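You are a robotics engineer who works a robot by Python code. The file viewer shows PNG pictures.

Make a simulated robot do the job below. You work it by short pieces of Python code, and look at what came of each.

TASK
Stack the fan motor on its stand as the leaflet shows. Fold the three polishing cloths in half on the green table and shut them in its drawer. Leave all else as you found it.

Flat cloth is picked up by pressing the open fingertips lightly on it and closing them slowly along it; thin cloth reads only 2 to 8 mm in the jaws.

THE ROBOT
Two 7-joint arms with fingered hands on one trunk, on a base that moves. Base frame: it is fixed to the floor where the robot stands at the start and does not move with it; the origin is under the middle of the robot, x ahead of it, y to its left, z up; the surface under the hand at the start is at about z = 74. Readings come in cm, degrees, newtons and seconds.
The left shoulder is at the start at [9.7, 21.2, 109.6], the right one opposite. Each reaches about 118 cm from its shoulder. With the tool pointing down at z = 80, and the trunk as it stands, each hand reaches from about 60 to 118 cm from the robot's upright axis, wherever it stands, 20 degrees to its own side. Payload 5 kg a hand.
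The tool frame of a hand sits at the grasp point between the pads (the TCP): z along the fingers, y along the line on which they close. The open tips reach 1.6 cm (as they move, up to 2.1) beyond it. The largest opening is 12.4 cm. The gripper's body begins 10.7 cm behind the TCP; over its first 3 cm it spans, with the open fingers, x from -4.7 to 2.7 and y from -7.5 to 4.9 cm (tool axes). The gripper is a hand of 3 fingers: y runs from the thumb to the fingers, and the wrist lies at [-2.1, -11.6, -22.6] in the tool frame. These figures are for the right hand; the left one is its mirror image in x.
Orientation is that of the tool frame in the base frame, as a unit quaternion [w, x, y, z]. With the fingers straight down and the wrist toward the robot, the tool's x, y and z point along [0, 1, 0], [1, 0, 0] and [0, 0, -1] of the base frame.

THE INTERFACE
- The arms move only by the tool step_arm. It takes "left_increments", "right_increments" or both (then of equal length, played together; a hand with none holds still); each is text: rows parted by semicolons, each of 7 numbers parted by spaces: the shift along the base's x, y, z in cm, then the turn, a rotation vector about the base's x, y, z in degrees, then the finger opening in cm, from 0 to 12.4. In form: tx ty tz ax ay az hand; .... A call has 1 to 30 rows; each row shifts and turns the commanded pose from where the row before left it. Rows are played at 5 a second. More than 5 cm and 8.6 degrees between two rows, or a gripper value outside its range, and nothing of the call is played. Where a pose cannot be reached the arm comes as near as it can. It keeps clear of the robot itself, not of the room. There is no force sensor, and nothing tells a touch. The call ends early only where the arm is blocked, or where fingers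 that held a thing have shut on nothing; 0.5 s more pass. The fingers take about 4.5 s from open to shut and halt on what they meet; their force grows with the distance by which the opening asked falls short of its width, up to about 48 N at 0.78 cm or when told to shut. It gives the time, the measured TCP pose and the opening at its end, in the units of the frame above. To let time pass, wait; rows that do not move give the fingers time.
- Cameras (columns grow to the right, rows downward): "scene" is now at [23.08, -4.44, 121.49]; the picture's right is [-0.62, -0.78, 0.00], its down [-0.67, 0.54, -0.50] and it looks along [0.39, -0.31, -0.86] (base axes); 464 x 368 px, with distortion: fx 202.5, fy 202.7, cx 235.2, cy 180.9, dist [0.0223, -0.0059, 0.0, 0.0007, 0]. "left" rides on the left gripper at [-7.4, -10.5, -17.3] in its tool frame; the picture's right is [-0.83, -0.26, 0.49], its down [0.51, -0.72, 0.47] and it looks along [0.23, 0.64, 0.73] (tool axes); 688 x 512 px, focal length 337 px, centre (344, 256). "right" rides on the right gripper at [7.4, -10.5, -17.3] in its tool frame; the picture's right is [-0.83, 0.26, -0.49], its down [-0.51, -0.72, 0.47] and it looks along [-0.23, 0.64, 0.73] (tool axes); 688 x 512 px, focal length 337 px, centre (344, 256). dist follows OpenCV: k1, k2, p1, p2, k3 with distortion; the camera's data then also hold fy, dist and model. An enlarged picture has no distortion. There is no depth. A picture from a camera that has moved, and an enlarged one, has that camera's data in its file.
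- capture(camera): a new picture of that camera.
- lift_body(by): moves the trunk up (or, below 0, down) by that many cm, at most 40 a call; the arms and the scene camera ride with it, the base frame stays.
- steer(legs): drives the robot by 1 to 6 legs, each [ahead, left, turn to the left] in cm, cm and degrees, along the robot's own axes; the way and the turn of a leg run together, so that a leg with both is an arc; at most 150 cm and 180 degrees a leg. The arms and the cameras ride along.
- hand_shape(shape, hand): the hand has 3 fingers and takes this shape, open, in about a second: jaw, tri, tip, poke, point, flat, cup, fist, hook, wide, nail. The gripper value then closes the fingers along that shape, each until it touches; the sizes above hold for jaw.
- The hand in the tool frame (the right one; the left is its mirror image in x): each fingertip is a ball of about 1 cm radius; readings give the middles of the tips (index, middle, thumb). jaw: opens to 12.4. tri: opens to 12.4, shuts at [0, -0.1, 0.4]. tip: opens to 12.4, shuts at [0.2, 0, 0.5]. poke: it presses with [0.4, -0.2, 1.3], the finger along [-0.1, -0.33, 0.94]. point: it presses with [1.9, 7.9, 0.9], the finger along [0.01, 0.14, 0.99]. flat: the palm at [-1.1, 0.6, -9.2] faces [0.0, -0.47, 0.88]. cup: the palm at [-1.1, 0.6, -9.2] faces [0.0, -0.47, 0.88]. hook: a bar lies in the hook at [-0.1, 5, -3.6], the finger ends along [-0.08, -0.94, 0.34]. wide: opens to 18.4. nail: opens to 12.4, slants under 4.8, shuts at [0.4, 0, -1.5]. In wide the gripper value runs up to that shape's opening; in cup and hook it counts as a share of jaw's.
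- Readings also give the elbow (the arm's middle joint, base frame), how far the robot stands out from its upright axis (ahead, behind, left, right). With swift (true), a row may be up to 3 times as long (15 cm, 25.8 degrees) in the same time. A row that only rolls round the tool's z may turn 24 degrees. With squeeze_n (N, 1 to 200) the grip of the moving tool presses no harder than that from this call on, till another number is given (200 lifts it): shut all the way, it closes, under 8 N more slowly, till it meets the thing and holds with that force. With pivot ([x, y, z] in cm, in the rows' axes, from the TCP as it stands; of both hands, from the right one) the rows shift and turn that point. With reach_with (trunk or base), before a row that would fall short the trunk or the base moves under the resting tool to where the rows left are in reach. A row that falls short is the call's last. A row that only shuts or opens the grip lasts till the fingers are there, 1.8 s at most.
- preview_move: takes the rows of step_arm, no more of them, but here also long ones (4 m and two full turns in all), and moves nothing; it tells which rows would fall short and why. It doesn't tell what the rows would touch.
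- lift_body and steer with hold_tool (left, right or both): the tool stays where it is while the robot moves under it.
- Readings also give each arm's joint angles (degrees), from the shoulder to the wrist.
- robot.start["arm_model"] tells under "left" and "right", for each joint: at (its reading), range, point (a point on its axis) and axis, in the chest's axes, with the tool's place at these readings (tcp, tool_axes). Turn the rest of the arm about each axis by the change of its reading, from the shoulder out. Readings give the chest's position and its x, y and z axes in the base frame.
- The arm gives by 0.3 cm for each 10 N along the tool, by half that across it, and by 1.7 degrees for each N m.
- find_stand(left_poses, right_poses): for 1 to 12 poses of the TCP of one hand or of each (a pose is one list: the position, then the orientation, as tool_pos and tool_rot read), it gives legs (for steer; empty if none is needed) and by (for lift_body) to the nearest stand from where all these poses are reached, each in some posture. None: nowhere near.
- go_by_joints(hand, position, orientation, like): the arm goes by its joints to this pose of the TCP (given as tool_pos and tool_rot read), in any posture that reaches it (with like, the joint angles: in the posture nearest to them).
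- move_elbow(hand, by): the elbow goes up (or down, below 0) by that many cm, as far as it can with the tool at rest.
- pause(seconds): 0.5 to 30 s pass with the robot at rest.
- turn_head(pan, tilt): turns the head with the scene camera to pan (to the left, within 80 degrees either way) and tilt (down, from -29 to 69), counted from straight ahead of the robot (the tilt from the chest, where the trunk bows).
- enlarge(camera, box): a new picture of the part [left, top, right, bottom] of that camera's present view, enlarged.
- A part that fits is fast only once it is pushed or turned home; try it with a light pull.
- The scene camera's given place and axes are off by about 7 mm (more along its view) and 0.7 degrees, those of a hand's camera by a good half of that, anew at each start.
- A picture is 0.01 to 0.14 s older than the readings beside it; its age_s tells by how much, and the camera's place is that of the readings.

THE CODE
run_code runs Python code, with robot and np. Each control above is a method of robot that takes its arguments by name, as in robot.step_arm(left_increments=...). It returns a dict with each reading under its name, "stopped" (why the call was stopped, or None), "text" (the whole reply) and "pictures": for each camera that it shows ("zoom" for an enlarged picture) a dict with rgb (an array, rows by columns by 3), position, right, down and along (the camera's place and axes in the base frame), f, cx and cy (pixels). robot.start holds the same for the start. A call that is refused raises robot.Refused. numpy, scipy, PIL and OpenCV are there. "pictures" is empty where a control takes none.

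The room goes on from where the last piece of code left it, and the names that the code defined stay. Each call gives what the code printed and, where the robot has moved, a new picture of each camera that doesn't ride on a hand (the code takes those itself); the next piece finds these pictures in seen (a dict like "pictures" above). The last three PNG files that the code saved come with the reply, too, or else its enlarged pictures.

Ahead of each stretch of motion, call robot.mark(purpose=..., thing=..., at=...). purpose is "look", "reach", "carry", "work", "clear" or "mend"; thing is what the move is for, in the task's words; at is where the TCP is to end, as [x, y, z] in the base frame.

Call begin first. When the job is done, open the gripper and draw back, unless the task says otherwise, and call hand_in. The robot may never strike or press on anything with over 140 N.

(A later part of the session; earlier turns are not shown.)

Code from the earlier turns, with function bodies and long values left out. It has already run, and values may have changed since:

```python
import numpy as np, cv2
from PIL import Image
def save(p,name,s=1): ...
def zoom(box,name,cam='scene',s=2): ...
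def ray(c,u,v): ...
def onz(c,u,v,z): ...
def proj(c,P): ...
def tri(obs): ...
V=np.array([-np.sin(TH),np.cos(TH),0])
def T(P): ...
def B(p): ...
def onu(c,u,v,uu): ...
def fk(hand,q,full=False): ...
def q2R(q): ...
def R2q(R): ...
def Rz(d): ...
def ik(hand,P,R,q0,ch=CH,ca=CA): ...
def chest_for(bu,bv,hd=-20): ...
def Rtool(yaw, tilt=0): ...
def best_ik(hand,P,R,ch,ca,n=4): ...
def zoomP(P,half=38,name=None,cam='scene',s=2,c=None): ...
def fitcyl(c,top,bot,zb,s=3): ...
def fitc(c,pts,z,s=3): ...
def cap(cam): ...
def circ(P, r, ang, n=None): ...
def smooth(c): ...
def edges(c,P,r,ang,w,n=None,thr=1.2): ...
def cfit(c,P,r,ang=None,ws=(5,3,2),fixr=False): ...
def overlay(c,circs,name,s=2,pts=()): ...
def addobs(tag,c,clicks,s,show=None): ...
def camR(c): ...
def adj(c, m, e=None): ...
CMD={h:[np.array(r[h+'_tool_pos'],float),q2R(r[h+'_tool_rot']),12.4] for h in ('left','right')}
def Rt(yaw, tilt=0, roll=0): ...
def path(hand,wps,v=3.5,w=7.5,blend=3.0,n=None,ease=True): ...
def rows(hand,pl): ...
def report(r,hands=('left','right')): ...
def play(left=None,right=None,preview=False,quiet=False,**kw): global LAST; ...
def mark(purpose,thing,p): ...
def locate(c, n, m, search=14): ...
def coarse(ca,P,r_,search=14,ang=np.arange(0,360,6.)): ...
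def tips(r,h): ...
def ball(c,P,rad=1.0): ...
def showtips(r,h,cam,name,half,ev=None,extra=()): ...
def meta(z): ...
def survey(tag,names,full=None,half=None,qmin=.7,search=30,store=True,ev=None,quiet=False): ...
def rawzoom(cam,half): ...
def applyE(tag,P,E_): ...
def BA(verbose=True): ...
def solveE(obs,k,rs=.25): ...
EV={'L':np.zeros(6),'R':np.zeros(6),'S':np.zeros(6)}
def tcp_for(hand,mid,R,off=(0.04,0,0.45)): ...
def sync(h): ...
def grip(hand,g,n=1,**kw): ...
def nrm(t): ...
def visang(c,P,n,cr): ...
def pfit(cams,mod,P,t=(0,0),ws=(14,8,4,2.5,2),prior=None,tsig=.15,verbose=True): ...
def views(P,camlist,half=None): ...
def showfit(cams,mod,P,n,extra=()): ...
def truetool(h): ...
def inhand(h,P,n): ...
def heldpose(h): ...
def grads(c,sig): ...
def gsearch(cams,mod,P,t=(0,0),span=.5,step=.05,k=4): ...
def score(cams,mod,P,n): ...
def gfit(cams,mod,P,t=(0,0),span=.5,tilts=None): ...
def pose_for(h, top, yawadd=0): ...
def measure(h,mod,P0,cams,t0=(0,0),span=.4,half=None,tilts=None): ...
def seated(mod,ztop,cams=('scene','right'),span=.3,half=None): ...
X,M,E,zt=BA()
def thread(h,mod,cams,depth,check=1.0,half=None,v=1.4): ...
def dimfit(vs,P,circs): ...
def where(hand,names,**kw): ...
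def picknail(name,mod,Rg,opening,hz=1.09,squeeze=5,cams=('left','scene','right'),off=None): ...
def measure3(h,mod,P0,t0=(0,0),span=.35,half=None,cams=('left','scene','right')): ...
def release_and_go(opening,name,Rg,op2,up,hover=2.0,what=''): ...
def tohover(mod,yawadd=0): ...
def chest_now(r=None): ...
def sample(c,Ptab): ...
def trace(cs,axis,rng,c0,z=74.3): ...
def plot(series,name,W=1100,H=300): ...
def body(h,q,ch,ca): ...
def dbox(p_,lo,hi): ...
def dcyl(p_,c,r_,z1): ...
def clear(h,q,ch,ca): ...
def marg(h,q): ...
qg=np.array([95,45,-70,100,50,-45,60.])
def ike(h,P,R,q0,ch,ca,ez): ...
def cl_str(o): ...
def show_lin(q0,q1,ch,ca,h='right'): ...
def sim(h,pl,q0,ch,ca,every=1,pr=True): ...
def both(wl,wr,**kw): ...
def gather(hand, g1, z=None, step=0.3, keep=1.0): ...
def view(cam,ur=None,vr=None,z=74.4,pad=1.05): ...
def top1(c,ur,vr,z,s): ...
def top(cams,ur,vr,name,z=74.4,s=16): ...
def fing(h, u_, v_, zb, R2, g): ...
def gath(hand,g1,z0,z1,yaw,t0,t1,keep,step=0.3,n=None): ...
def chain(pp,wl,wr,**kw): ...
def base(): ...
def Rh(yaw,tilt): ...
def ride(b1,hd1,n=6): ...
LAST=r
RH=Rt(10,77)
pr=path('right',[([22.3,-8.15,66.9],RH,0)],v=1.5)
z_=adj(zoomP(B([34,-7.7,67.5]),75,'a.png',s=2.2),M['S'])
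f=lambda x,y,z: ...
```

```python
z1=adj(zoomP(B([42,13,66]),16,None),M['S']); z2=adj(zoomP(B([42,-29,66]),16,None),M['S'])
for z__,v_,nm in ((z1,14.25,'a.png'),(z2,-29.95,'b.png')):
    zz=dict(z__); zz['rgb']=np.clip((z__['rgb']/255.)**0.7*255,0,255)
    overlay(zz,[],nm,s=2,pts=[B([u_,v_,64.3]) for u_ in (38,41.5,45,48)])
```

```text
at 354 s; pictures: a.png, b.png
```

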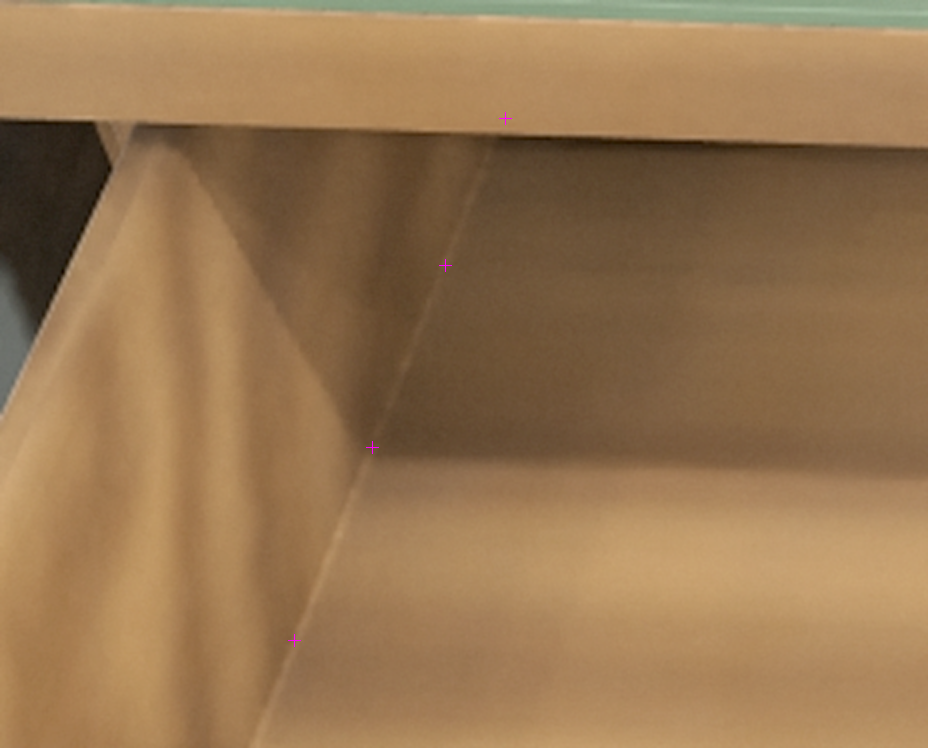

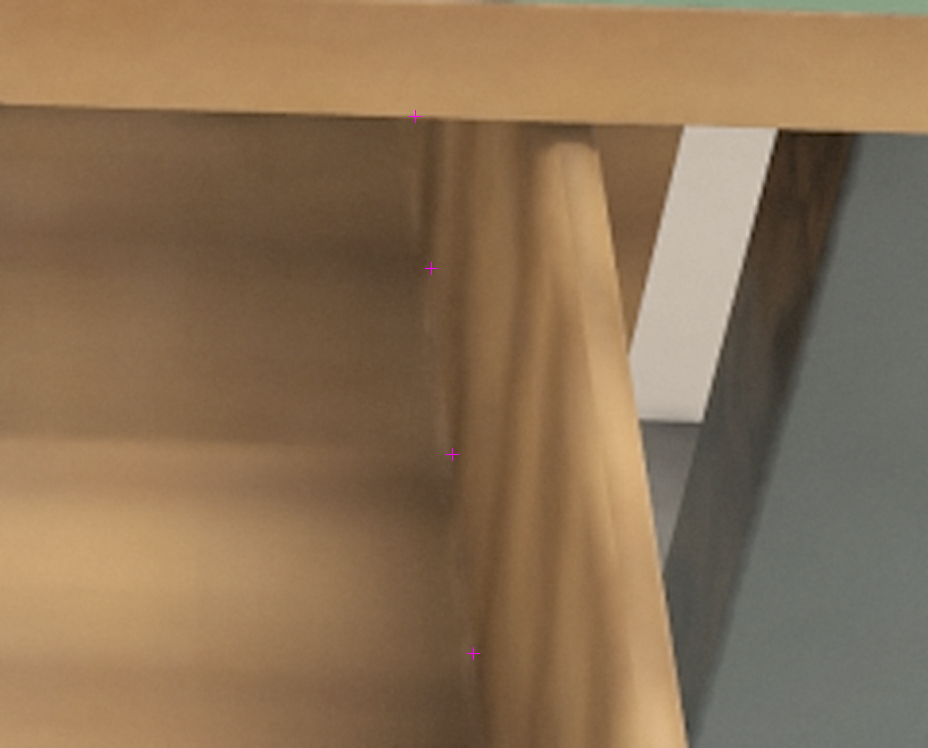

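```python
pr=path('right',[([8,-8.25,66.9],RH,0)],v=1.5)
pv=play(right=pr,preview=True)
for bu,dz in ((-37.2,0),(-37.2,10),(-37.2,15),(-44,0)):
    ch,ca=chest_for(bu,-18.7,-19.5); ch=ch+[0,0,dz]; print('base',bu,'trunk',dz)
    for nm,h,p_,R2,ez in [('yelL','left',[68,-16,75.6],Rt(-6),102),('whL','left',[62,-15.3,75.6],Rt(-6),102),('hangL','left',[15,-7.5,78],Rt(-9,0),100),('hangR','right',[15,-26.5,78],Rt(9,0),92),('hangR-10','right',[15,-26.5,78],Rt(9,-10),92),('overR','right',[22,-26.5,84],Rt(9,0),92)]:
        q,e=ike(h,B(p_),R2,qg,ch,ca,ez+dz*.6); print('  ',nm,q.round().astype(int).tolist(),round(e,1),marg(h,q),cl_str(clear(h,q,ch,ca)))
```

```text
11 every row is in reach
right fingertips at the last pose, as now bent (base frame): [[5.5, -9.5, 67.5], [4.7, -11.7, 66.9], [4.9, -10.1, 66.5]]
base -37.2 trunk 0
   yelL [116, 13, -86, 49, 60, -55, 38] 0.0 36.0 s 14 w 29 m 8 t 5
   whL [116, 21, -87, 67, 55, -58, 48] 0.0 44.0 s 20 w 35 m 8 t 5
   hangL [105, 54, -83, 142, 42, -85, 77] 2.9 2.0 s 55 w 79 m 24 t 20
   hangR [94, 48, -72, 142, 38, -95, 75] 2.6 2.0 s 55 w 80 m 36 t 21
   hangR-10 [93, 48, -68, 141, 47, -98, 74] 0.0 3.0 s 56 w 81 m 37 t 22
   overR [93, 46, -60, 138, 43, -98, 67] 0.0 6.0 s 48 w 75 m 34 t 21
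base -37.2 trunk 10
   yelL [112, 10, -91, 42, 61, -46, 38] 0.0 33.0 s 14 w 29 m 10 t 5
   whL [111, 19, -92, 62, 53, -51, 50] 0.0 42.0 s 20 w 35 m 10 t 5
   hangL [100, 55, -95, 141, 23, -79, 84] 0.0 3.0 s 57 w 82 m 26 t 23
   hangR [84, 51, -79, 141, 21, -87, 76] 0.0 3.0 s 57 w 82 m 38 t 23
   hangR-10 [85, 49, -74, 137, 35, -90, 72] 0.0 7.0 s 56 w 81 m 37 t 22
   overR [85, 47, -66, 136, 31, -89, 67] 0.0 8.0 s 48 w 75 m 34 t 21
base -37.2 trunk 15
   yelL [110, 7, -94, 36, 64, -41, 36] 0.0 30.0 s 14 w 29 m 11 t 5
   whL [109, 17, -94, 58, 52, -46, 51] 0.0 40.0 s 20 w 35 m 11 t 5
   hangL [96, 54, -99, 137, 17, -76, 85] 0.0 7.0 s 57 w 82 m 26 t 23
   hangR [80, 50, -81, 137, 15, -83, 76] 0.0 7.0 s 57 w 82 m 38 t 23
   hangR-10 [81, 48, -76, 134, 29, -86, 72] 0.0 10.0 s 56 w 81 m 37 t 22
   overR [81, 48, -68, 133, 26, -85, 67] 0.0 11.0 s 48 w 75 m 34 t 21
base -44 trunk 0
   yelL [117, -6, -67, 9, 59, -47, 11] 0.8 7.0 s 15 w 30 m 13 t 6
   whL [116, 12, -85, 47, 61, -54, 35] 0.0 35.0 s 20 w 35 m 10 t 5
   hangL [107, 54, -84, 138, 40, -81, 75] 0.0 6.0 s 57 w 82 m 26 t 23
   hangR [93, 48, -69, 137, 37, -91, 70] 0.0 7.0 s 57 w 82 m 38 t 23
   hangR-10 [94, 46, -66, 132, 48, -95, 67] 0.0 12.0 s 56 w 81 m 37 t 22
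   overR [94, 44, -58, 129, 43, -94, 61] 0.0 15.0 s 48 w 75 m 34 t 21
at 354 s; pictures: scene
```

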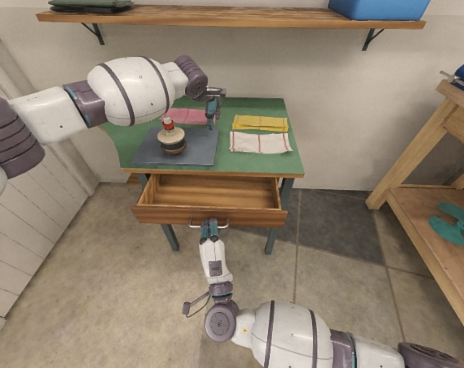

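```python
zu=adj(zoom([20,230,330,460],'a.png',cam='right',s=1.6),M['R'],EV['R'])
print(T(zu['position']))
ims=top1(zu,(22,100),(-25,22),63.6,11); Image.fromarray(ims).save('b.png')
```

```text
[ 2.73 -4.23 60.07]
at 354 s; pictures: a.png, b.png
```

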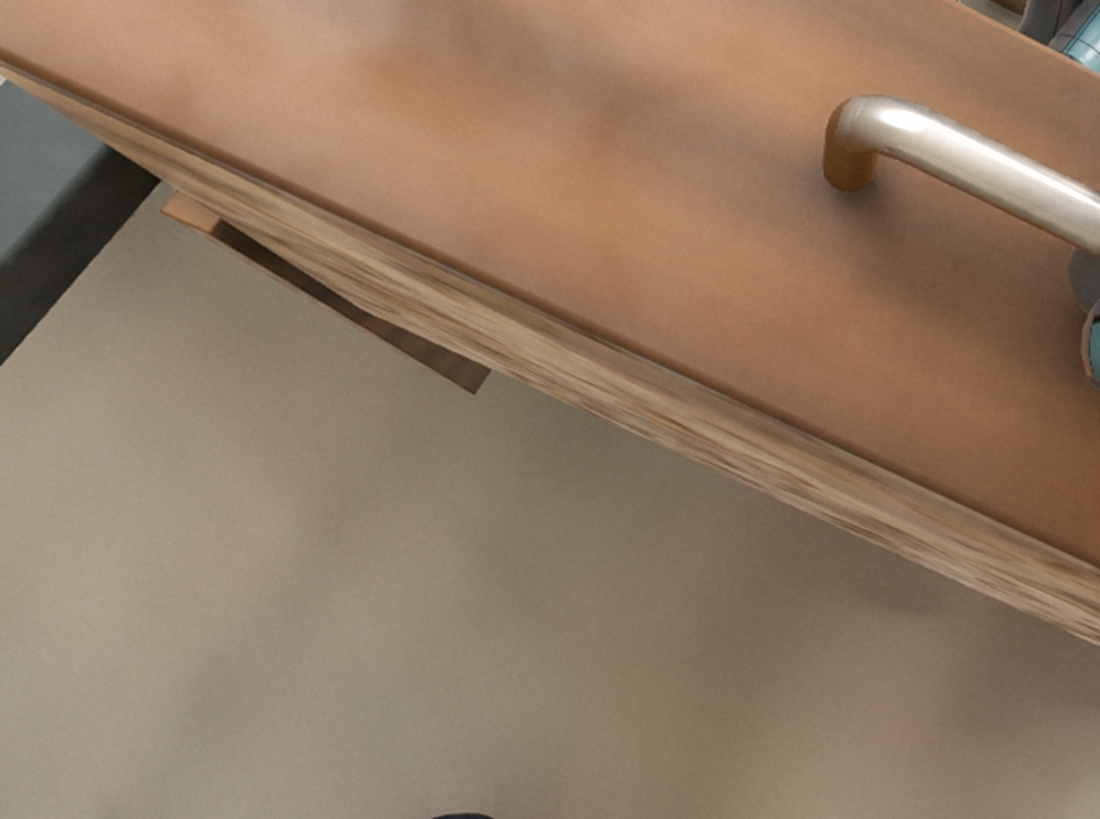

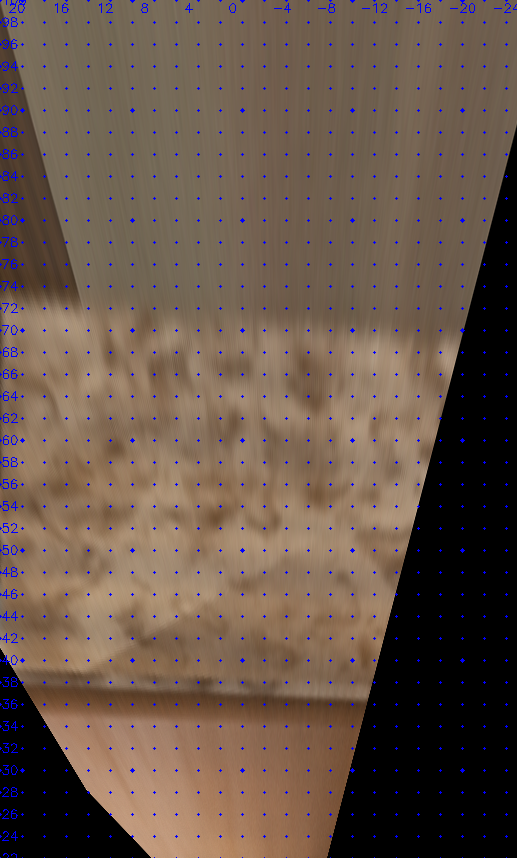

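```python
def onv(c,x,y,vv):
    o,d=ray(c,x,y); return T(o+d*(vv-o@V)/(d@V))
print('back corner',onv(zu,362/1.6,311/1.6,15.1),'side edge',onv(zu,100/1.6,138/1.6,15.1),onv(zu,8/1.6,80/1.6,15.1))
print('guide front',onv(zu,210/1.6,233/1.6,16),'guide back',onv(zu,475/1.6,393/1.6,16))
```

```text
back corner [54.61 15.1  62.64] side edge [35.01 15.1  62.68] [31.31 15.1  62.65]
guide front [43.71 16.   62.29] guide back [77.28 16.   62.4 ]
at 354 s; pictures: none, as the robot has not moved
```

```python
for u_ in (19.3,17.8,16.3,14.8,13.3):
    pr=path('right',[([u_,-8.2,66.85],RH,0)],v=0.75,ease=False)
    r=play(right=pr,quiet=True)
    e_=T(np.array(r['right_tool_pos'])-CMD['right'][0]); print(u_,T(r['right_tool_pos']),e_,r['t'])
    if r['stopped'] or e_[0]>1.1: break
z_=adj(zoomP(B([30,-7.7,67.5]),85,'a.png',s=2.2),M['S'])
```

```text
19.3 [20.05 -8.01 66.6 ] [ 0.75  0.19 -0.25] 355.2
17.8 [18.58 -8.09 66.69] [ 0.78  0.11 -0.16] 356.3
16.3 [17.08 -8.11 66.7 ] [ 0.78  0.09 -0.15] 357.2
14.8 [15.58 -8.1  66.68] [ 0.78  0.1  -0.17] 357.9
13.3 [15.37 -8.13 66.57] [ 2.07  0.07 -0.28] 358.7
at 359 s; pictures: scene, a.png
```

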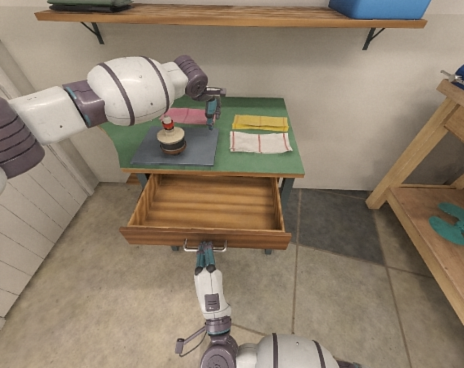

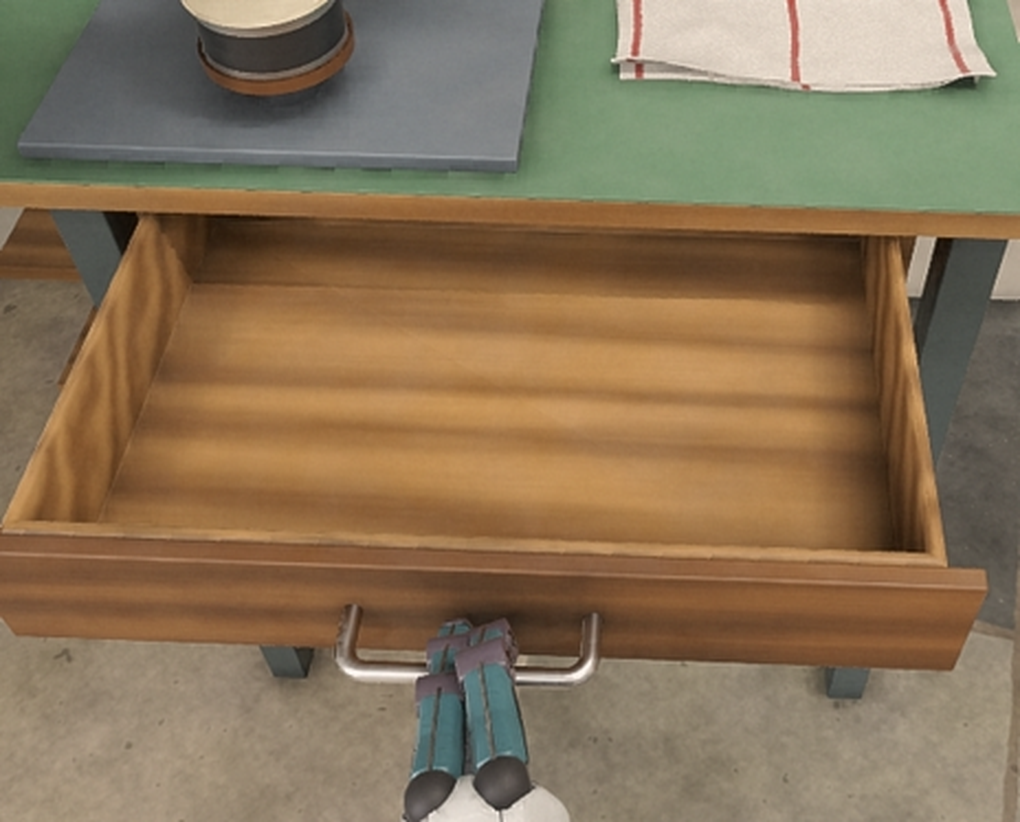

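```python
mark('clear','drawer handle',[10,-8.2,67.5])
pr=[(B([14.6,-8.2,66.9]),RH,0),(B([15.0,-8.2,67.0]),RH,1.0),(B([14.9,-8.2,67.2]),RH,2.0),(B([14.6,-8.2,67.3]),RH,3.0),(B([14.4,-8.2,67.3]),RH,3.6),(B([14.4,-8.2,67.3]),RH,3.6)]
r=play(right=pr)
print(T(tips(LAST,'right')))
z_=adj(zoomP(B([30,-7.7,67.5]),85,'a.png',s=2.2),M['S'])
f=lambda x,y,z:T(onz(z_,x/2.2,y/2.2,z))
print('handle',f(345,668,67.5),f(592,678,67.5))
print('front inner',f(925,550,71),f(20,521,71),'panel',f(986,589,71.8),f(983,570,71.8))
print('floor',f(207,220,64.25),f(862,237,64.25),f(100,522,64.25),f(893,549,64.25))
```

```text
right t 360.5 [14.55 -8.   67.15] err [ 0.15  0.2  -0.15] [-0.2   0.04 -0.2 ] gap 3.64 tips [[0.82, 2.84, 0.53], [-1.54, 2.8, 0.43], [-0.01, -2.95, 0.38]] q [51, 27, -83, 112, -98, -76, 100] elb [-15. -58.  67.]
[[15.55 -6.98 69.79]
 [15.85 -9.33 69.79]
 [14.26 -8.06 64.19]]
handle [13.92 -2.14 67.5 ] [ 13.97 -14.05  67.5 ]
front inner [ 19.61 -30.    71.  ] [19.09 14.5  71.  ] panel [ 17.2  -32.44  71.8 ] [ 18.19 -32.44  71.8 ]
floor [47.09 15.15 64.25] [ 47.8  -30.06  64.25] [23.19 14.12 64.25] [ 23.61 -29.87  64.25]
at 361 s; pictures: scene, a.png
```

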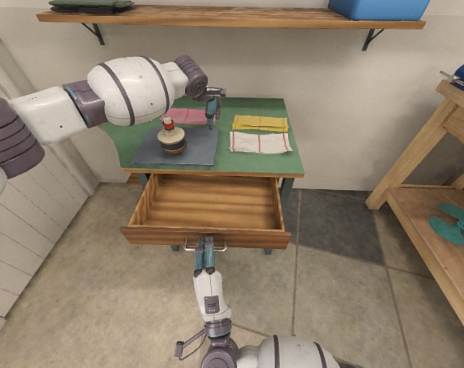

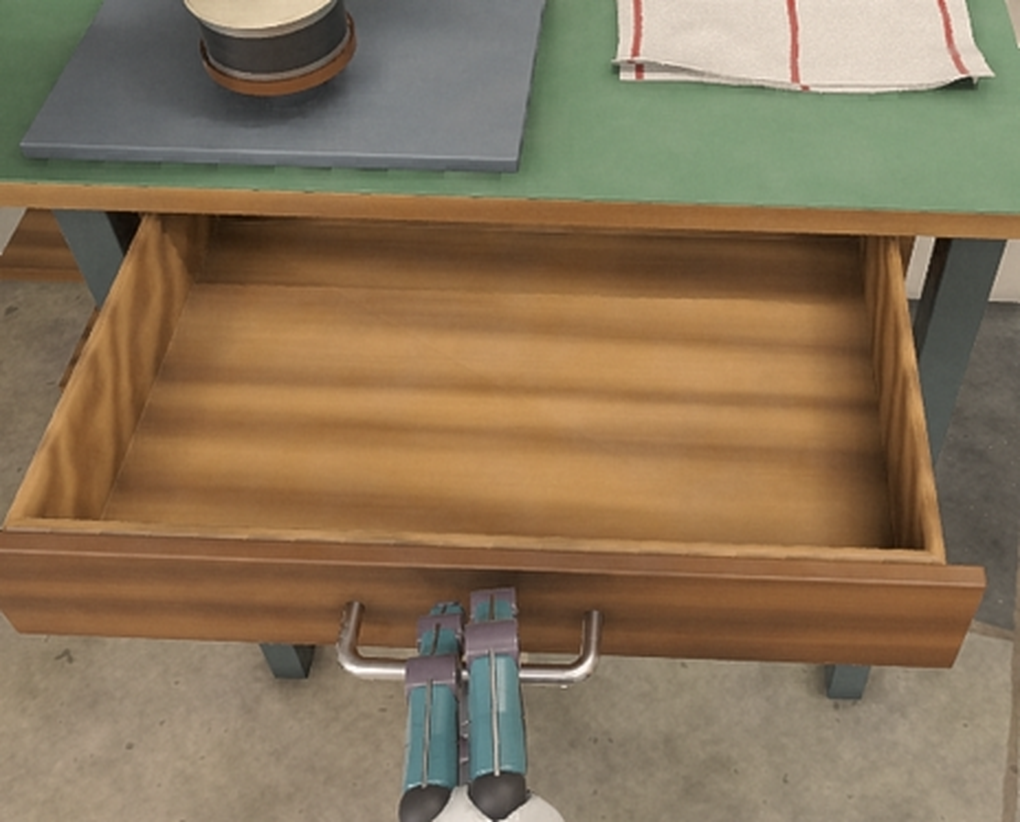

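```python
top(['scene','left'],(48,84),(-42,-9),'a.png',s=16,z=74.6)
def clear(h,q,ch,ca):
    o={}
    for p_,r_,n_ in body(h,q,ch,ca):
        dr=min(dbox(p_,[17.1,-32.5,63.2],[19.5,16.8,71.8]),dbox(p_,[18,-30.9,63.2],[47,-29.9,71]),dbox(p_,[18,14.2,63.2],[47,15.2,71]),dbox(p_,[18,-30.9,63.2],[47,15.2,64.3])) if DRAWER_OPEN else 99
        for k,d in (('shelf',dbox(p_,[71.5,-90,110],[110,70,135])),('wall',100.5-p_[0]),('motor',min(dcyl(p_,np.array([48.23,7.33]),4.8,84),dcyl(p_,np.array([48.23,7.33]),1.6,90.1))),('table',dbox(p_,[40.3,-40,71.9],[101,55,74.2])),('drawer',dr)):
            if k not in o or d-r_<o[k][0]: o[k]=(round(float(d-r_),1),n_)
    return o
DRAWER_OPEN=True
ch,ca=chest_now()
YL,YR=-6,12
wr=[([10.6,-8.4,67.6],RH,3.6),([11,-11.5,76],Rt(10,68),4),([20,-19,83],Rt(11,45),4),([45,-30,84],Rt(12,15),4),([64,-34.6,80.5],Rt(YR,2),4),([69.3,-35,79],Rt(YR,0),4)]
pr=path('right',wr,v=3.6,w=7.5,blend=2.2)
sim('right',pr,LAST['right_joint angles'],ch,ca,3)
pl=path('left',[([69.6,-16.4,78.7],Rt(YL,0),4)],n=10); pl=[tuple(CMD['left'])]*(len(pr)-len(pl))+pl
sim('left',pl,LAST['left_joint angles'],ch,ca,pr=False)
pv=play(left=pl,right=pr,preview=True)
```

```text
r 0 [13. -8. 67.] [49, 28, -84, 114, -99, -77, 99] e0.0 el [-16. -58.  67.] s 73 w 91 m 38 t 31 d 8
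r 3 [ 11. -12.  76.] [49, 33, -81, 132, -85, -74, 83] e0.0 el [-17. -62.  68.] s 70 w 92 m 40 t 32 d 11
r 6 [ 18. -17.  81.] [59, 37, -70, 142, -48, -77, 69] e2.1 el [-10. -65.  73.] s 59 w 83 m 34 t 25 d 9
r 9 [ 27. -22.  83.] [74, 45, -61, 141, -9, -79, 67] e0.0 el [ -3. -70.  82.] s 48 w 73 m 31 t 19 d 12
r 12 [ 37. -26.  84.] [84, 47, -56, 128, 17, -73, 59] e0.0 el [  0. -72.  88.] s 37 w 62 m 29 t 14 d 15
r 15 [ 47. -30.  84.] [93, 44, -55, 109, 35, -70, 46] e0.0 el [  5. -70.  91.] s 27 w 50 m 31 t 13 d 16
r 18 [ 57. -33.  82.] [99, 36, -56, 87, 45, -67, 32] e0.0 el [ 10. -65.  93.] s 21 w 39 m 32 t 12 d 16
r 21 [ 68. -35.  79.] [106, 24, -57, 57, 52, -63, 15] e0.0 el [ 16. -56.  96.] s 12 w 28 m 33 t 9 d 20
r 22 [ 69. -35.  79.] [107, 22, -57, 51, 53, -62, 12] e0.0 el [ 17. -53.  97.] s 11 w 26 m 34 t 9 d 21
left {'shelf': (11.0, 'wrist'), 'wall': (25.8, 'hand'), 'motor': (7.5, 'fore'), 'table': (8.5, 'hand'), 'drawer': (22.5, 'thumb')} [118.   9. -85.  43.  63. -55.  33.] e0.0
23 right hand would fall short: row 7, 8 (row 7: joint 4 at its end (1 is at the shoulder); short by 0.9 cm and 2.0 degrees; another posture of the arm reaches the last pose; with reach_with the robot looks for a place from which the rows are in reach)
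left fingertips at the last pose, as now bent (base frame): [[62.6, -41.5, 78.0], [63.7, -39.3, 78.0], [56.7, -37.6, 78.1]]
right fingertips at the last pose, as now bent (base frame): [[56.2, -56.1, 78.4], [55.9, -58.3, 78.5], [50.4, -56.1, 78.5]]
at 361 s; pictures: scene, a.png
```

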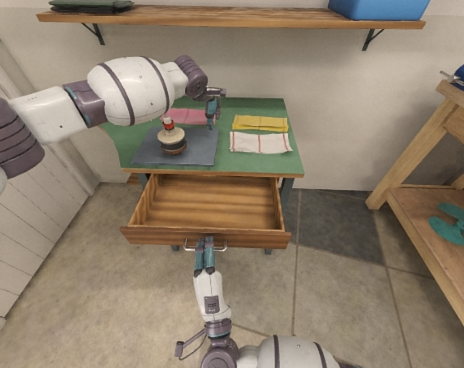

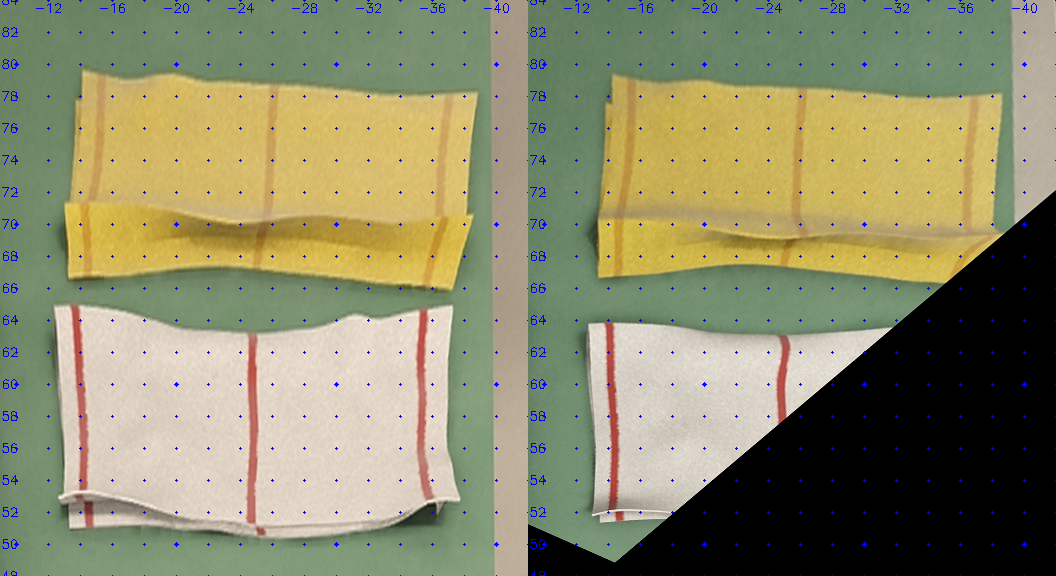

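```python
g=4.6
wr=[([10.6,-8.4,67.6],RH,3.6),([11.5,-11,76],Rt(10,73),4),([26,-18,82],Rt(11,53),g),([47,-30,84],Rt(12,20),g),([63,-34.4,80.5],Rt(YR,5),g),([68.1,-34.8,78],Rt(YR,3),g)]
pr=path('right',wr,v=3.6,w=7.5,blend=2.2)
pl=path('left',[([66,-12,80],Rt(-7,4),g),([68.6,-16.2,77.6],Rt(YL,3),g)],n=9); pl=[tuple(CMD['left'])]*(len(pr)-len(pl))+pl
pp=chain(dict(left=pl,right=pr),[([68.6,-16.2,75.42],None,g)],[([68.1,-34.8,75.9],None,g)],v=0.7)
for h in pp: sim(h,pp[h],LAST[h+'_joint angles'],ch,ca,pr=False)
pv=play(**pp,preview=True)
if 'every row is in reach' in pv['text']:
    mark('reach','yellow polishing cloth',[68.1,-34.8,75.9])
    r=play(**pp,squeeze_n=6)
    for h in ('left','right'): print(h,T(tips(LAST,h)))
    zoomP(B([68.5,-34.8,75]),130,'b.png',cam='left',s=1.3); zoomP(B([68.6,-16.2,75]),130,'c.png',cam='right',s=1.3)
```

```text
left {'shelf': (13.8, 'wrist'), 'wall': (27.3, 'hand'), 'motor': (7.4, 'fore'), 'table': (5.3, 'hand'), 'drawer': (21.9, 'elbow')} [116.  12. -86.  50.  57. -52.  40.] e0.0
right {'shelf': (13.6, 'wrist'), 'wall': (27.7, 'hand'), 'motor': (27.9, 'hand'), 'table': (5.7, 'hand'), 'drawer': (6.4, 'thumb')} [104.  25. -60.  57.  52. -57.  17.] e0.0
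28 every row is in reach
left fingertips at the last pose, as now bent (base frame): [[61.8, -40.9, 74.9], [62.9, -38.7, 74.9], [55.9, -37.1, 74.7]]
right fingertips at the last pose, as now bent (base frame): [[55.2, -55.4, 75.5], [54.8, -57.7, 75.6], [49.4, -55.4, 75.3]]
left t 366.4 [ 68.68 -15.95  75.56] err [0.08 0.25 0.14] [ 0.12 -0.06  0.01] gap 4.64 tips [[-0.85, 3.3, 0.52], [1.66, 3.31, 0.56], [-0.01, -3.35, 0.43]] q [116, 12, -86, 49, 57, -52, 40] elb [ 19.  11. 102.]
right t 366.4 [ 68.19 -34.62  76.18] err [0.09 0.18 0.28] [ 0.07 -0.07  0.05] gap 4.54 tips [[0.77, 3.2, 0.53], [-1.58, 3.28, 0.46], [-0.14, -3.32, 0.33]] q [104, 24, -58, 56, 51, -58, 16] elb [ 15. -56.  95.]
left [[ 71.89 -17.14  75.21]
 [ 72.17 -14.65  75.18]
 [ 65.37 -15.62  74.95]]
right [[ 71.19 -33.2   75.82]
 [ 71.75 -35.48  75.9 ]
 [ 65.   -35.45  75.67]]
at 366 s; pictures: scene, b.png, c.png
```

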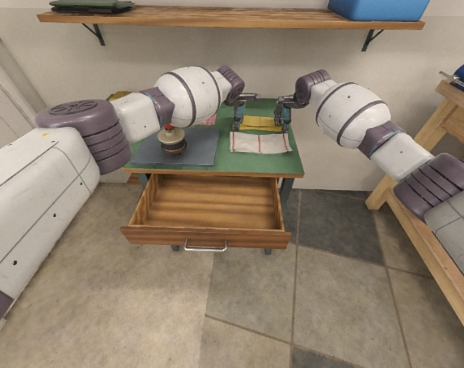

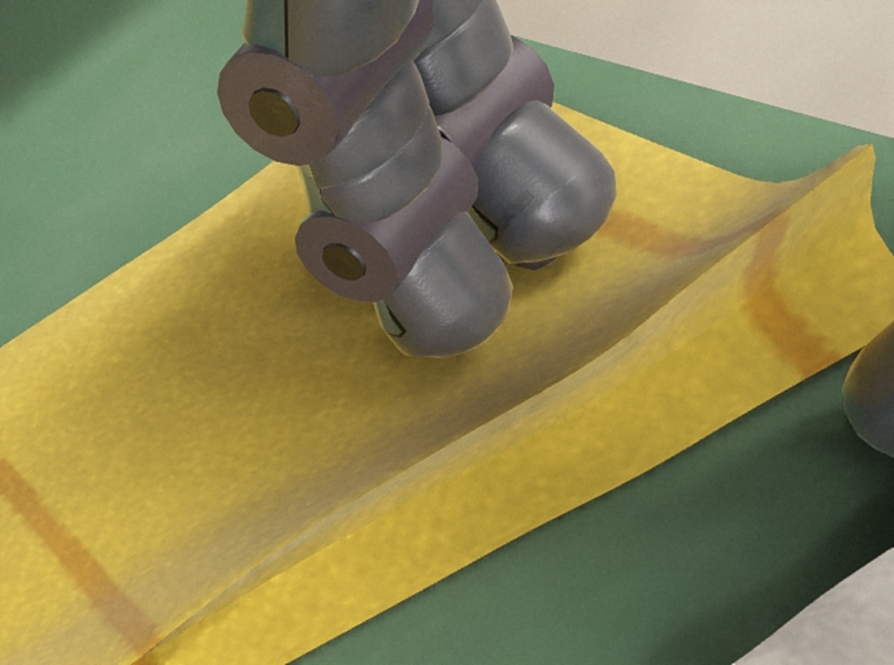

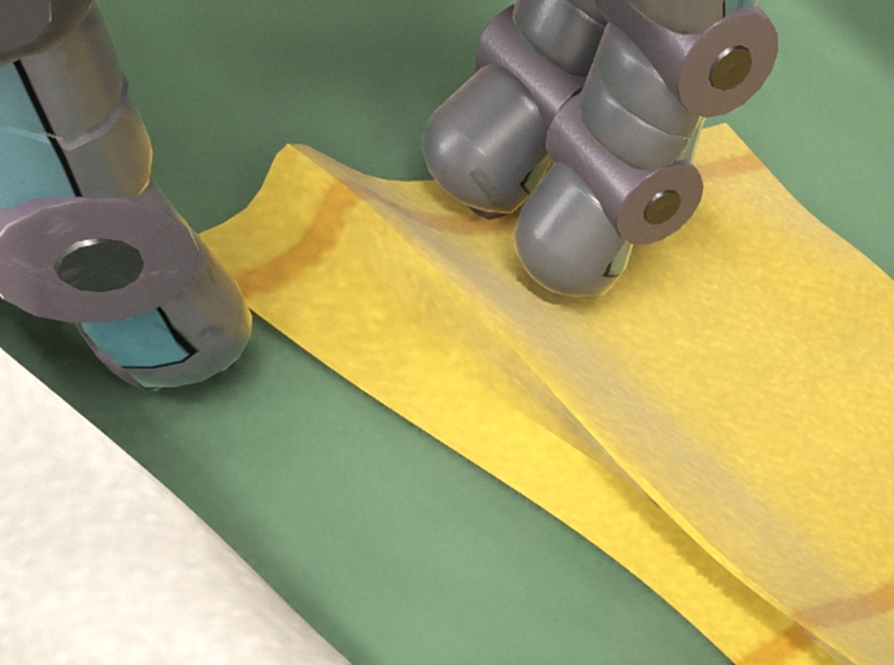

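```python
import inspect
report(LAST) if 'r' in inspect.signature(report).parameters else report()
```

```text
left t 366.4 [ 68.68 -15.95  75.56] err [0.08 0.25 0.14] [ 0.12 -0.06  0.01] gap 4.64 tips [[-0.85, 3.3, 0.52], [1.66, 3.31, 0.56], [-0.01, -3.35, 0.43]] q [116, 12, -86, 49, 57, -52, 40] elb [ 19.  11. 102.]
right t 366.4 [ 68.19 -34.62  76.18] err [0.09 0.18 0.28] [ 0.07 -0.07  0.05] gap 4.54 tips [[0.77, 3.2, 0.53], [-1.58, 3.28, 0.46], [-0.14, -3.32, 0.33]] q [104, 24, -58, 56, 51, -58, 16] elb [ 15. -56.  95.]
at 366 s; pictures: none, as the robot has not moved
```

```python
cs=[robot.capture(camera=c)['pictures'][c] for c in ('left','right')]
Image.fromarray(np.concatenate([c['rgb'] for c in cs],1)).save('a.png')
c=robot.capture(camera='scene')['pictures']['scene']; Image.fromarray(c['rgb']).resize((928,736),Image.LANCZOS).save('b.png')
print(CMD['left'][2],CMD['right'][2],T(CMD['left'][0]),T(CMD['right'][0]),YL,YR)
```

```text
4.6 4.6 [ 68.6  -16.2   75.42] [ 68.1 -34.8  75.9] -6 12
at 366 s; pictures: a.png, b.png
```

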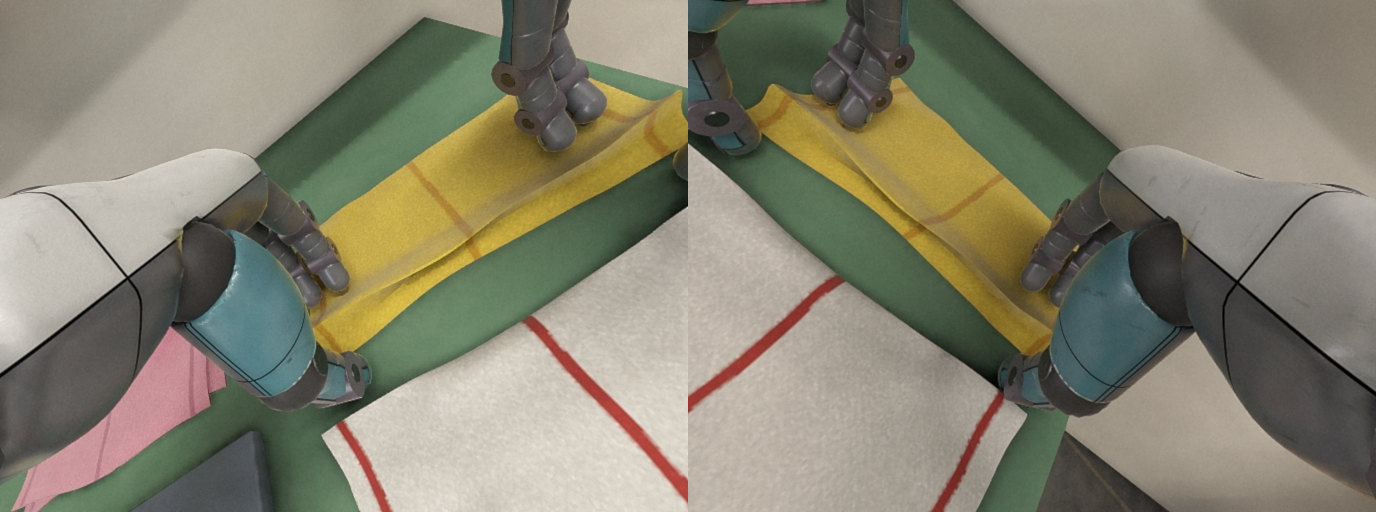

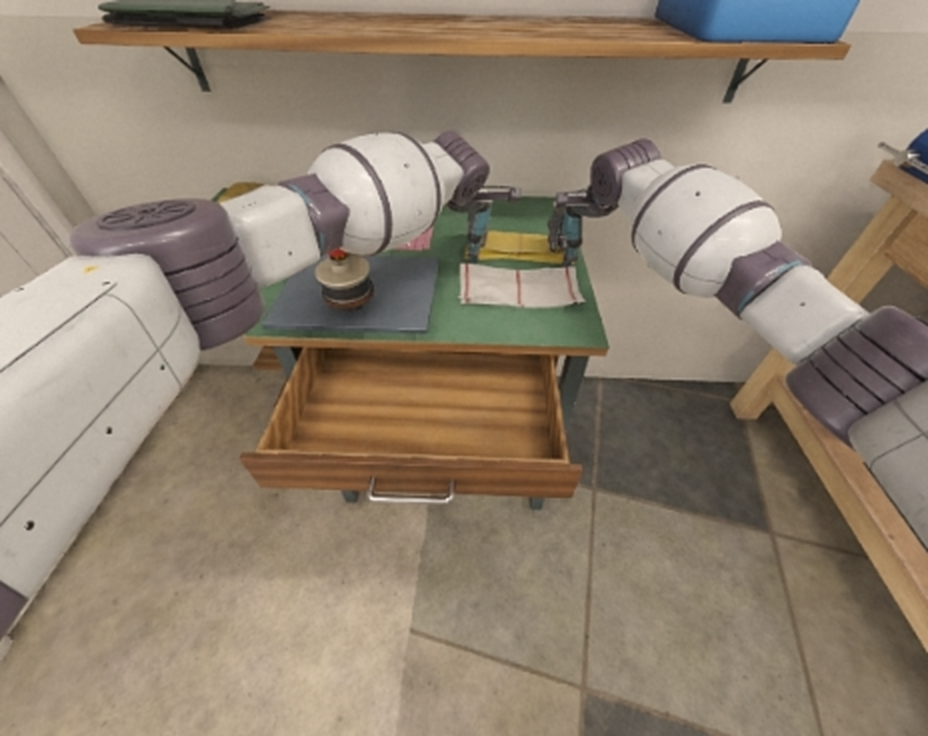

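```python
mark('reach','yellow polishing cloth',(68.6,-16.2,75.4))
r=play(left=gath('left',0,75.42,75.42,YL,3,3,0.0),right=gath('right',0,75.95,76.0,YR,3,3,0.0),squeeze_n=6)
r=play(left=[tuple(CMD['left'])]*2,right=[tuple(CMD['right'])]*2,squeeze_n=20)
cs=[robot.capture(camera=c)['pictures'][c] for c in ('left','right')]
Image.fromarray(np.concatenate([c['rgb'] for c in cs],1)).save('a.png')
```

```text
left t 371.7 [ 68.73 -16.03  75.31] err [ 0.13  0.17 -0.11] [ 0.11 -0.06  0.07] gap 1.01 tips [[-0.88, 1.15, 0.44], [1.46, 1.37, 0.39], [-0.1, -1.12, 0.18]] q [116, 12, -86, 49, 57, -52, 40] elb [ 19.  10. 102.]
right t 371.7 [ 68.22 -34.6   75.98] err [ 0.12  0.2  -0.02] [ 0.07 -0.07  0.05] gap 0.79 tips [[0.83, 1.18, 0.35], [-1.58, 1.38, 0.42], [0.07, -1.0, 0.26]] q [104, 24, -58, 56, 51, -58, 16] elb [ 15. -56.  95.]
left t 372.6 [ 68.72 -16.11  75.3 ] err [ 0.12  0.09 -0.12] [-0.05 -0.08  0.01] gap 0.76 tips [[-0.81, 1.0, 0.36], [1.6, 0.96, 0.3], [-0.1, -0.83, 0.25]] q [116, 12, -86, 49, 57, -52, 40] elb [ 19.  10. 102.]
right t 372.6 [ 68.25 -34.6   75.95] err [ 0.15  0.2  -0.05] [ 0.01 -0.17  0.05] gap 0.5 tips [[0.88, 0.96, 0.47], [-1.45, 0.71, 0.19], [0.12, -0.69, 0.21]] q [104, 24, -58, 56, 51, -58, 16] elb [ 15. -56.  95.]
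at 373 s; pictures: scene, a.png
```

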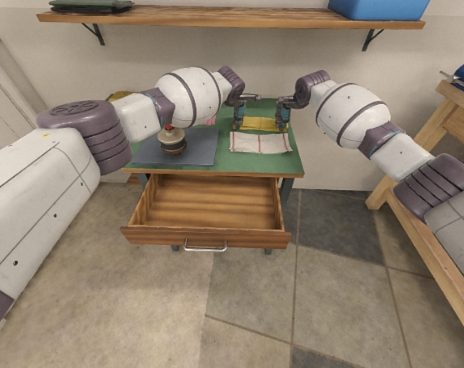

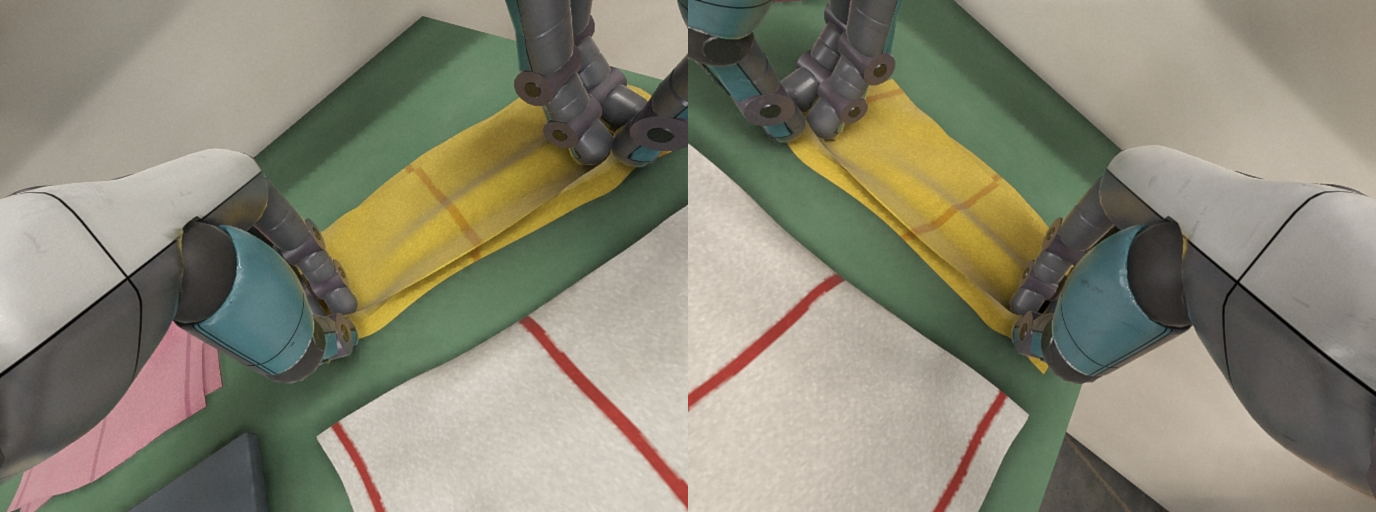

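```python
mark('carry','yellow polishing cloth',(28,-8,66.4))
pp=both([((69.0,-16.2,80.4),None,None)],[((68.5,-34.8,80.9),None,None)],v=1.3)
r=play(**pp)
cs=[robot.capture(camera=c)['pictures'][c] for c in ('left','right')]
Image.fromarray(np.concatenate([c['rgb'] for c in cs],1)).save('a.png')
```

```text
left t 374.8 [ 69.14 -16.04  80.19] err [ 0.14  0.16 -0.21] [ 0.05 -0.15  0.01] gap 0.58 tips [[-0.81, 1.06, 0.38], [1.6, 0.96, 0.3], [-0.1, -0.83, 0.25]] q [118, 13, -84, 50, 58, -55, 38] elb [ 19.  11. 104.]
right t 374.8 [ 68.57 -34.57  80.73] err [ 0.07  0.23 -0.17] [ 0.01 -0.17  0.05] gap 0.5 tips [[0.88, 0.96, 0.47], [-1.45, 0.71, 0.19], [0.12, -0.69, 0.21]] q [107, 25, -58, 57, 52, -61, 16] elb [ 16. -56.  97.]
at 375 s; pictures: scene, a.png
```

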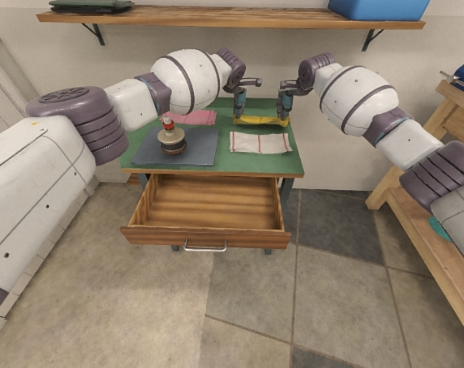

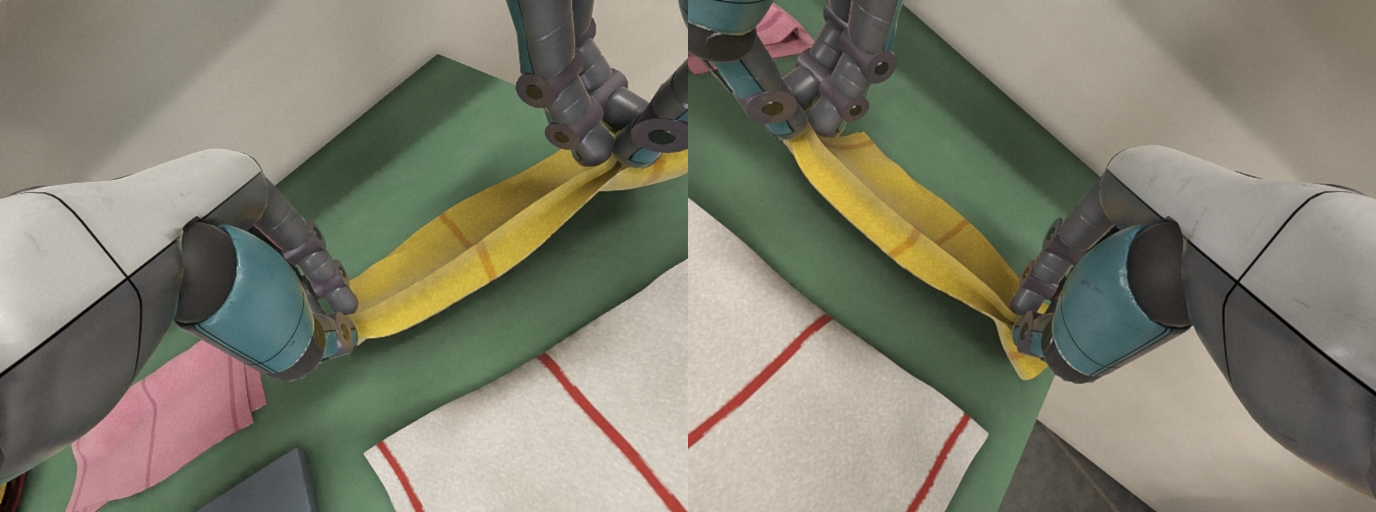

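```python
def W2(pts,vl,vr,dzr=0.45):
    wl=[((u_,vl+dv,z_),None if t_ is None else Rt(YL,t_),None) for u_,dv,z_,t_ in pts]
    wr=[((u_+DU,vr+dv,z_+dzr),None if t_ is None else Rt(YR,t_),None) for u_,dv,z_,t_ in pts]
    return wl,wr
DU=-0.3
pts=[(70,0,88,3),(64,0.5,91,3),(48,7,90.5,2),(39.5,13,88,0),(38.6,13.4,79,0)]
pp=both(*W2(pts,-16.2,-34.8),v=2.6)
ch,ca=chest_now()
for h in pp: sim(h,pp[h],LAST[h+'_joint angles'],ch,ca,every=3)
play(**pp,preview=True)
p2=chain(pp,*W2([(38.4,13.4,75.6,0),(33.6,13.4,74.3,0),(30.1,13.4,71.3,0),(27.6,13.4,68,0),(26.8,13.4,66.2,0)],-16.2,-34.8),v=1.5)
for h in pp: sim(h,p2[h],LAST[h+'_joint angles'],ch,ca,every=3,pr=False)
```

```text
l 0 [ 69. -16.  82.] [119, 13, -84, 50, 59, -56, 38] e0.0 el [ 19.  11. 104.] s 11 w 27 m 11 t 12 d 25
l 3 [ 68. -16.  88.] [123, 14, -82, 53, 61, -61, 37] e0.0 el [ 19.  12. 108.] s 8 w 27 m 15 t 18 d 28
l 6 [ 62. -15.  91.] [124, 23, -83, 72, 59, -67, 46] e0.0 el [ 17.  19. 109.] s 10 w 34 m 17 t 21 d 29
l 9 [ 55. -12.  91.] [123, 31, -83, 87, 57, -71, 53] e0.0 el [ 14.  25. 108.] s 16 w 41 m 16 t 20 d 30
l 12 [48. -9. 90.] [123, 39, -83, 101, 57, -74, 58] e0.0 el [ 11.  31. 108.] s 22 w 48 m 12 t 20 d 30
l 15 [42. -5. 89.] [122, 47, -83, 111, 57, -75, 60] e0.0 el [  7.  36. 107.] s 28 w 54 m 9 t 18 d 27
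l 18 [39. -3. 83.] [117, 50, -85, 114, 52, -72, 62] e0.0 el [  4.  38. 105.] s 33 w 56 m 7 t 13 d 21
l 20 [39. -3. 79.] [115, 51, -86, 114, 49, -69, 63] e0.0 el [  4.  38. 103.] s 35 w 57 m 5 t 9 d 18
r 0 [ 69. -35.  82.] [108, 25, -58, 57, 53, -62, 16] e0.0 el [ 16. -56.  98.] s 11 w 27 m 34 t 12 d 23
r 3 [ 68. -35.  89.] [112, 25, -57, 59, 54, -67, 16] e0.0 el [ 16. -56. 101.] s 7 w 28 m 37 t 19 d 28
r 6 [ 62. -33.  91.] [110, 31, -57, 76, 53, -73, 25] e0.0 el [ 14. -61. 100.] s 10 w 34 m 37 t 21 d 26
r 9 [ 54. -31.  91.] [107, 35, -57, 90, 51, -78, 34] e0.0 el [ 12. -64.  98.] s 16 w 41 m 33 t 21 d 25
r 12 [ 47. -27.  91.] [105, 37, -58, 102, 50, -83, 42] e0.0 el [ 11. -65.  97.] s 22 w 48 m 30 t 20 d 24
r 15 [ 41. -23.  89.] [103, 36, -59, 110, 48, -88, 50] e0.0 el [ 11. -65.  96.] s 28 w 54 m 26 t 19 d 23
r 18 [ 39. -22.  83.] [99, 36, -62, 113, 44, -87, 53] e0.0 el [ 10. -64.  93.] s 33 w 57 m 23 t 13 d 18
r 20 [ 38. -21.  79.] [96, 37, -63, 113, 41, -84, 54] e0.0 el [  9. -65.  91.] s 35 w 57 m 22 t 9 d 14
21 every row is in reach
left fingertips at the last pose, as now bent (base frame): [[36.1, -17.0, 78.4], [37.0, -14.8, 78.5], [34.6, -15.5, 78.6]]
right fingertips at the last pose, as now bent (base frame): [[29.8, -32.3, 78.9], [29.3, -34.6, 79.1], [28.1, -32.9, 79.1]]
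left {'shelf': (7.5, 'hand'), 'wall': (26.4, 'hand'), 'motor': (4.4, 'hand'), 'table': (5.3, 'hand'), 'drawer': (0.6, 'thumb')} [102.  55. -92. 126.  30. -68.  76.] e0.0
right {'shelf': (7.2, 'hand'), 'wall': (26.7, 'hand'), 'motor': (21.7, 'hand'), 'table': (5.9, 'hand'), 'drawer': (0.7, 'thumb')} [ 83.  41. -70. 124.  26. -82.  64.] e0.0
at 375 s; pictures: scene
```

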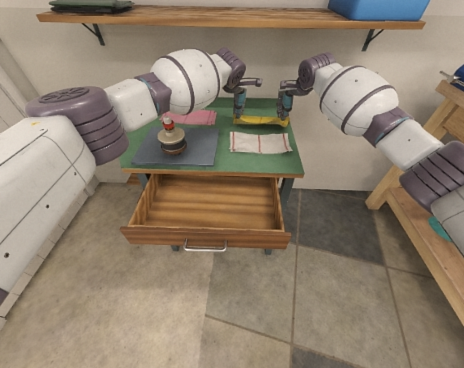

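```python
pts=[(70,0,88,3),(64,0.5,91,3),(48,7,90.5,2),(38,13,88.5,0),(37,13.4,84,0)]
pp=both(*W2(pts,-16.2,-34.8),v=2.6)
r=play(**pp)
cs=[robot.capture(camera=c)['pictures'][c] for c in ('left','right')]
Image.fromarray(np.concatenate([c['rgb'] for c in cs],1)).save('a.png')
zoomP(B((37,-12,76)),55,'b.png',cam='scene')
```

```text
left t 379.3 [37.06 -2.67 83.83] err [ 0.06  0.13 -0.17] [0.07 0.09 0.17] gap 0.58 tips [[-0.81, 1.06, 0.38], [1.6, 0.96, 0.3], [-0.1, -0.83, 0.25]] q [120, 52, -86, 117, 54, -72, 64] elb [  4.  39. 106.]
right t 379.3 [ 36.67 -21.21  84.27] err [-0.03  0.19 -0.18] [-0.2   0.11 -0.03] gap 0.5 tips [[0.88, 0.96, 0.47], [-1.45, 0.71, 0.19], [0.12, -0.69, 0.21]] q [100, 37, -62, 116, 44, -89, 56] elb [ 10. -65.  93.]
at 379 s; pictures: scene, a.png, b.png
```

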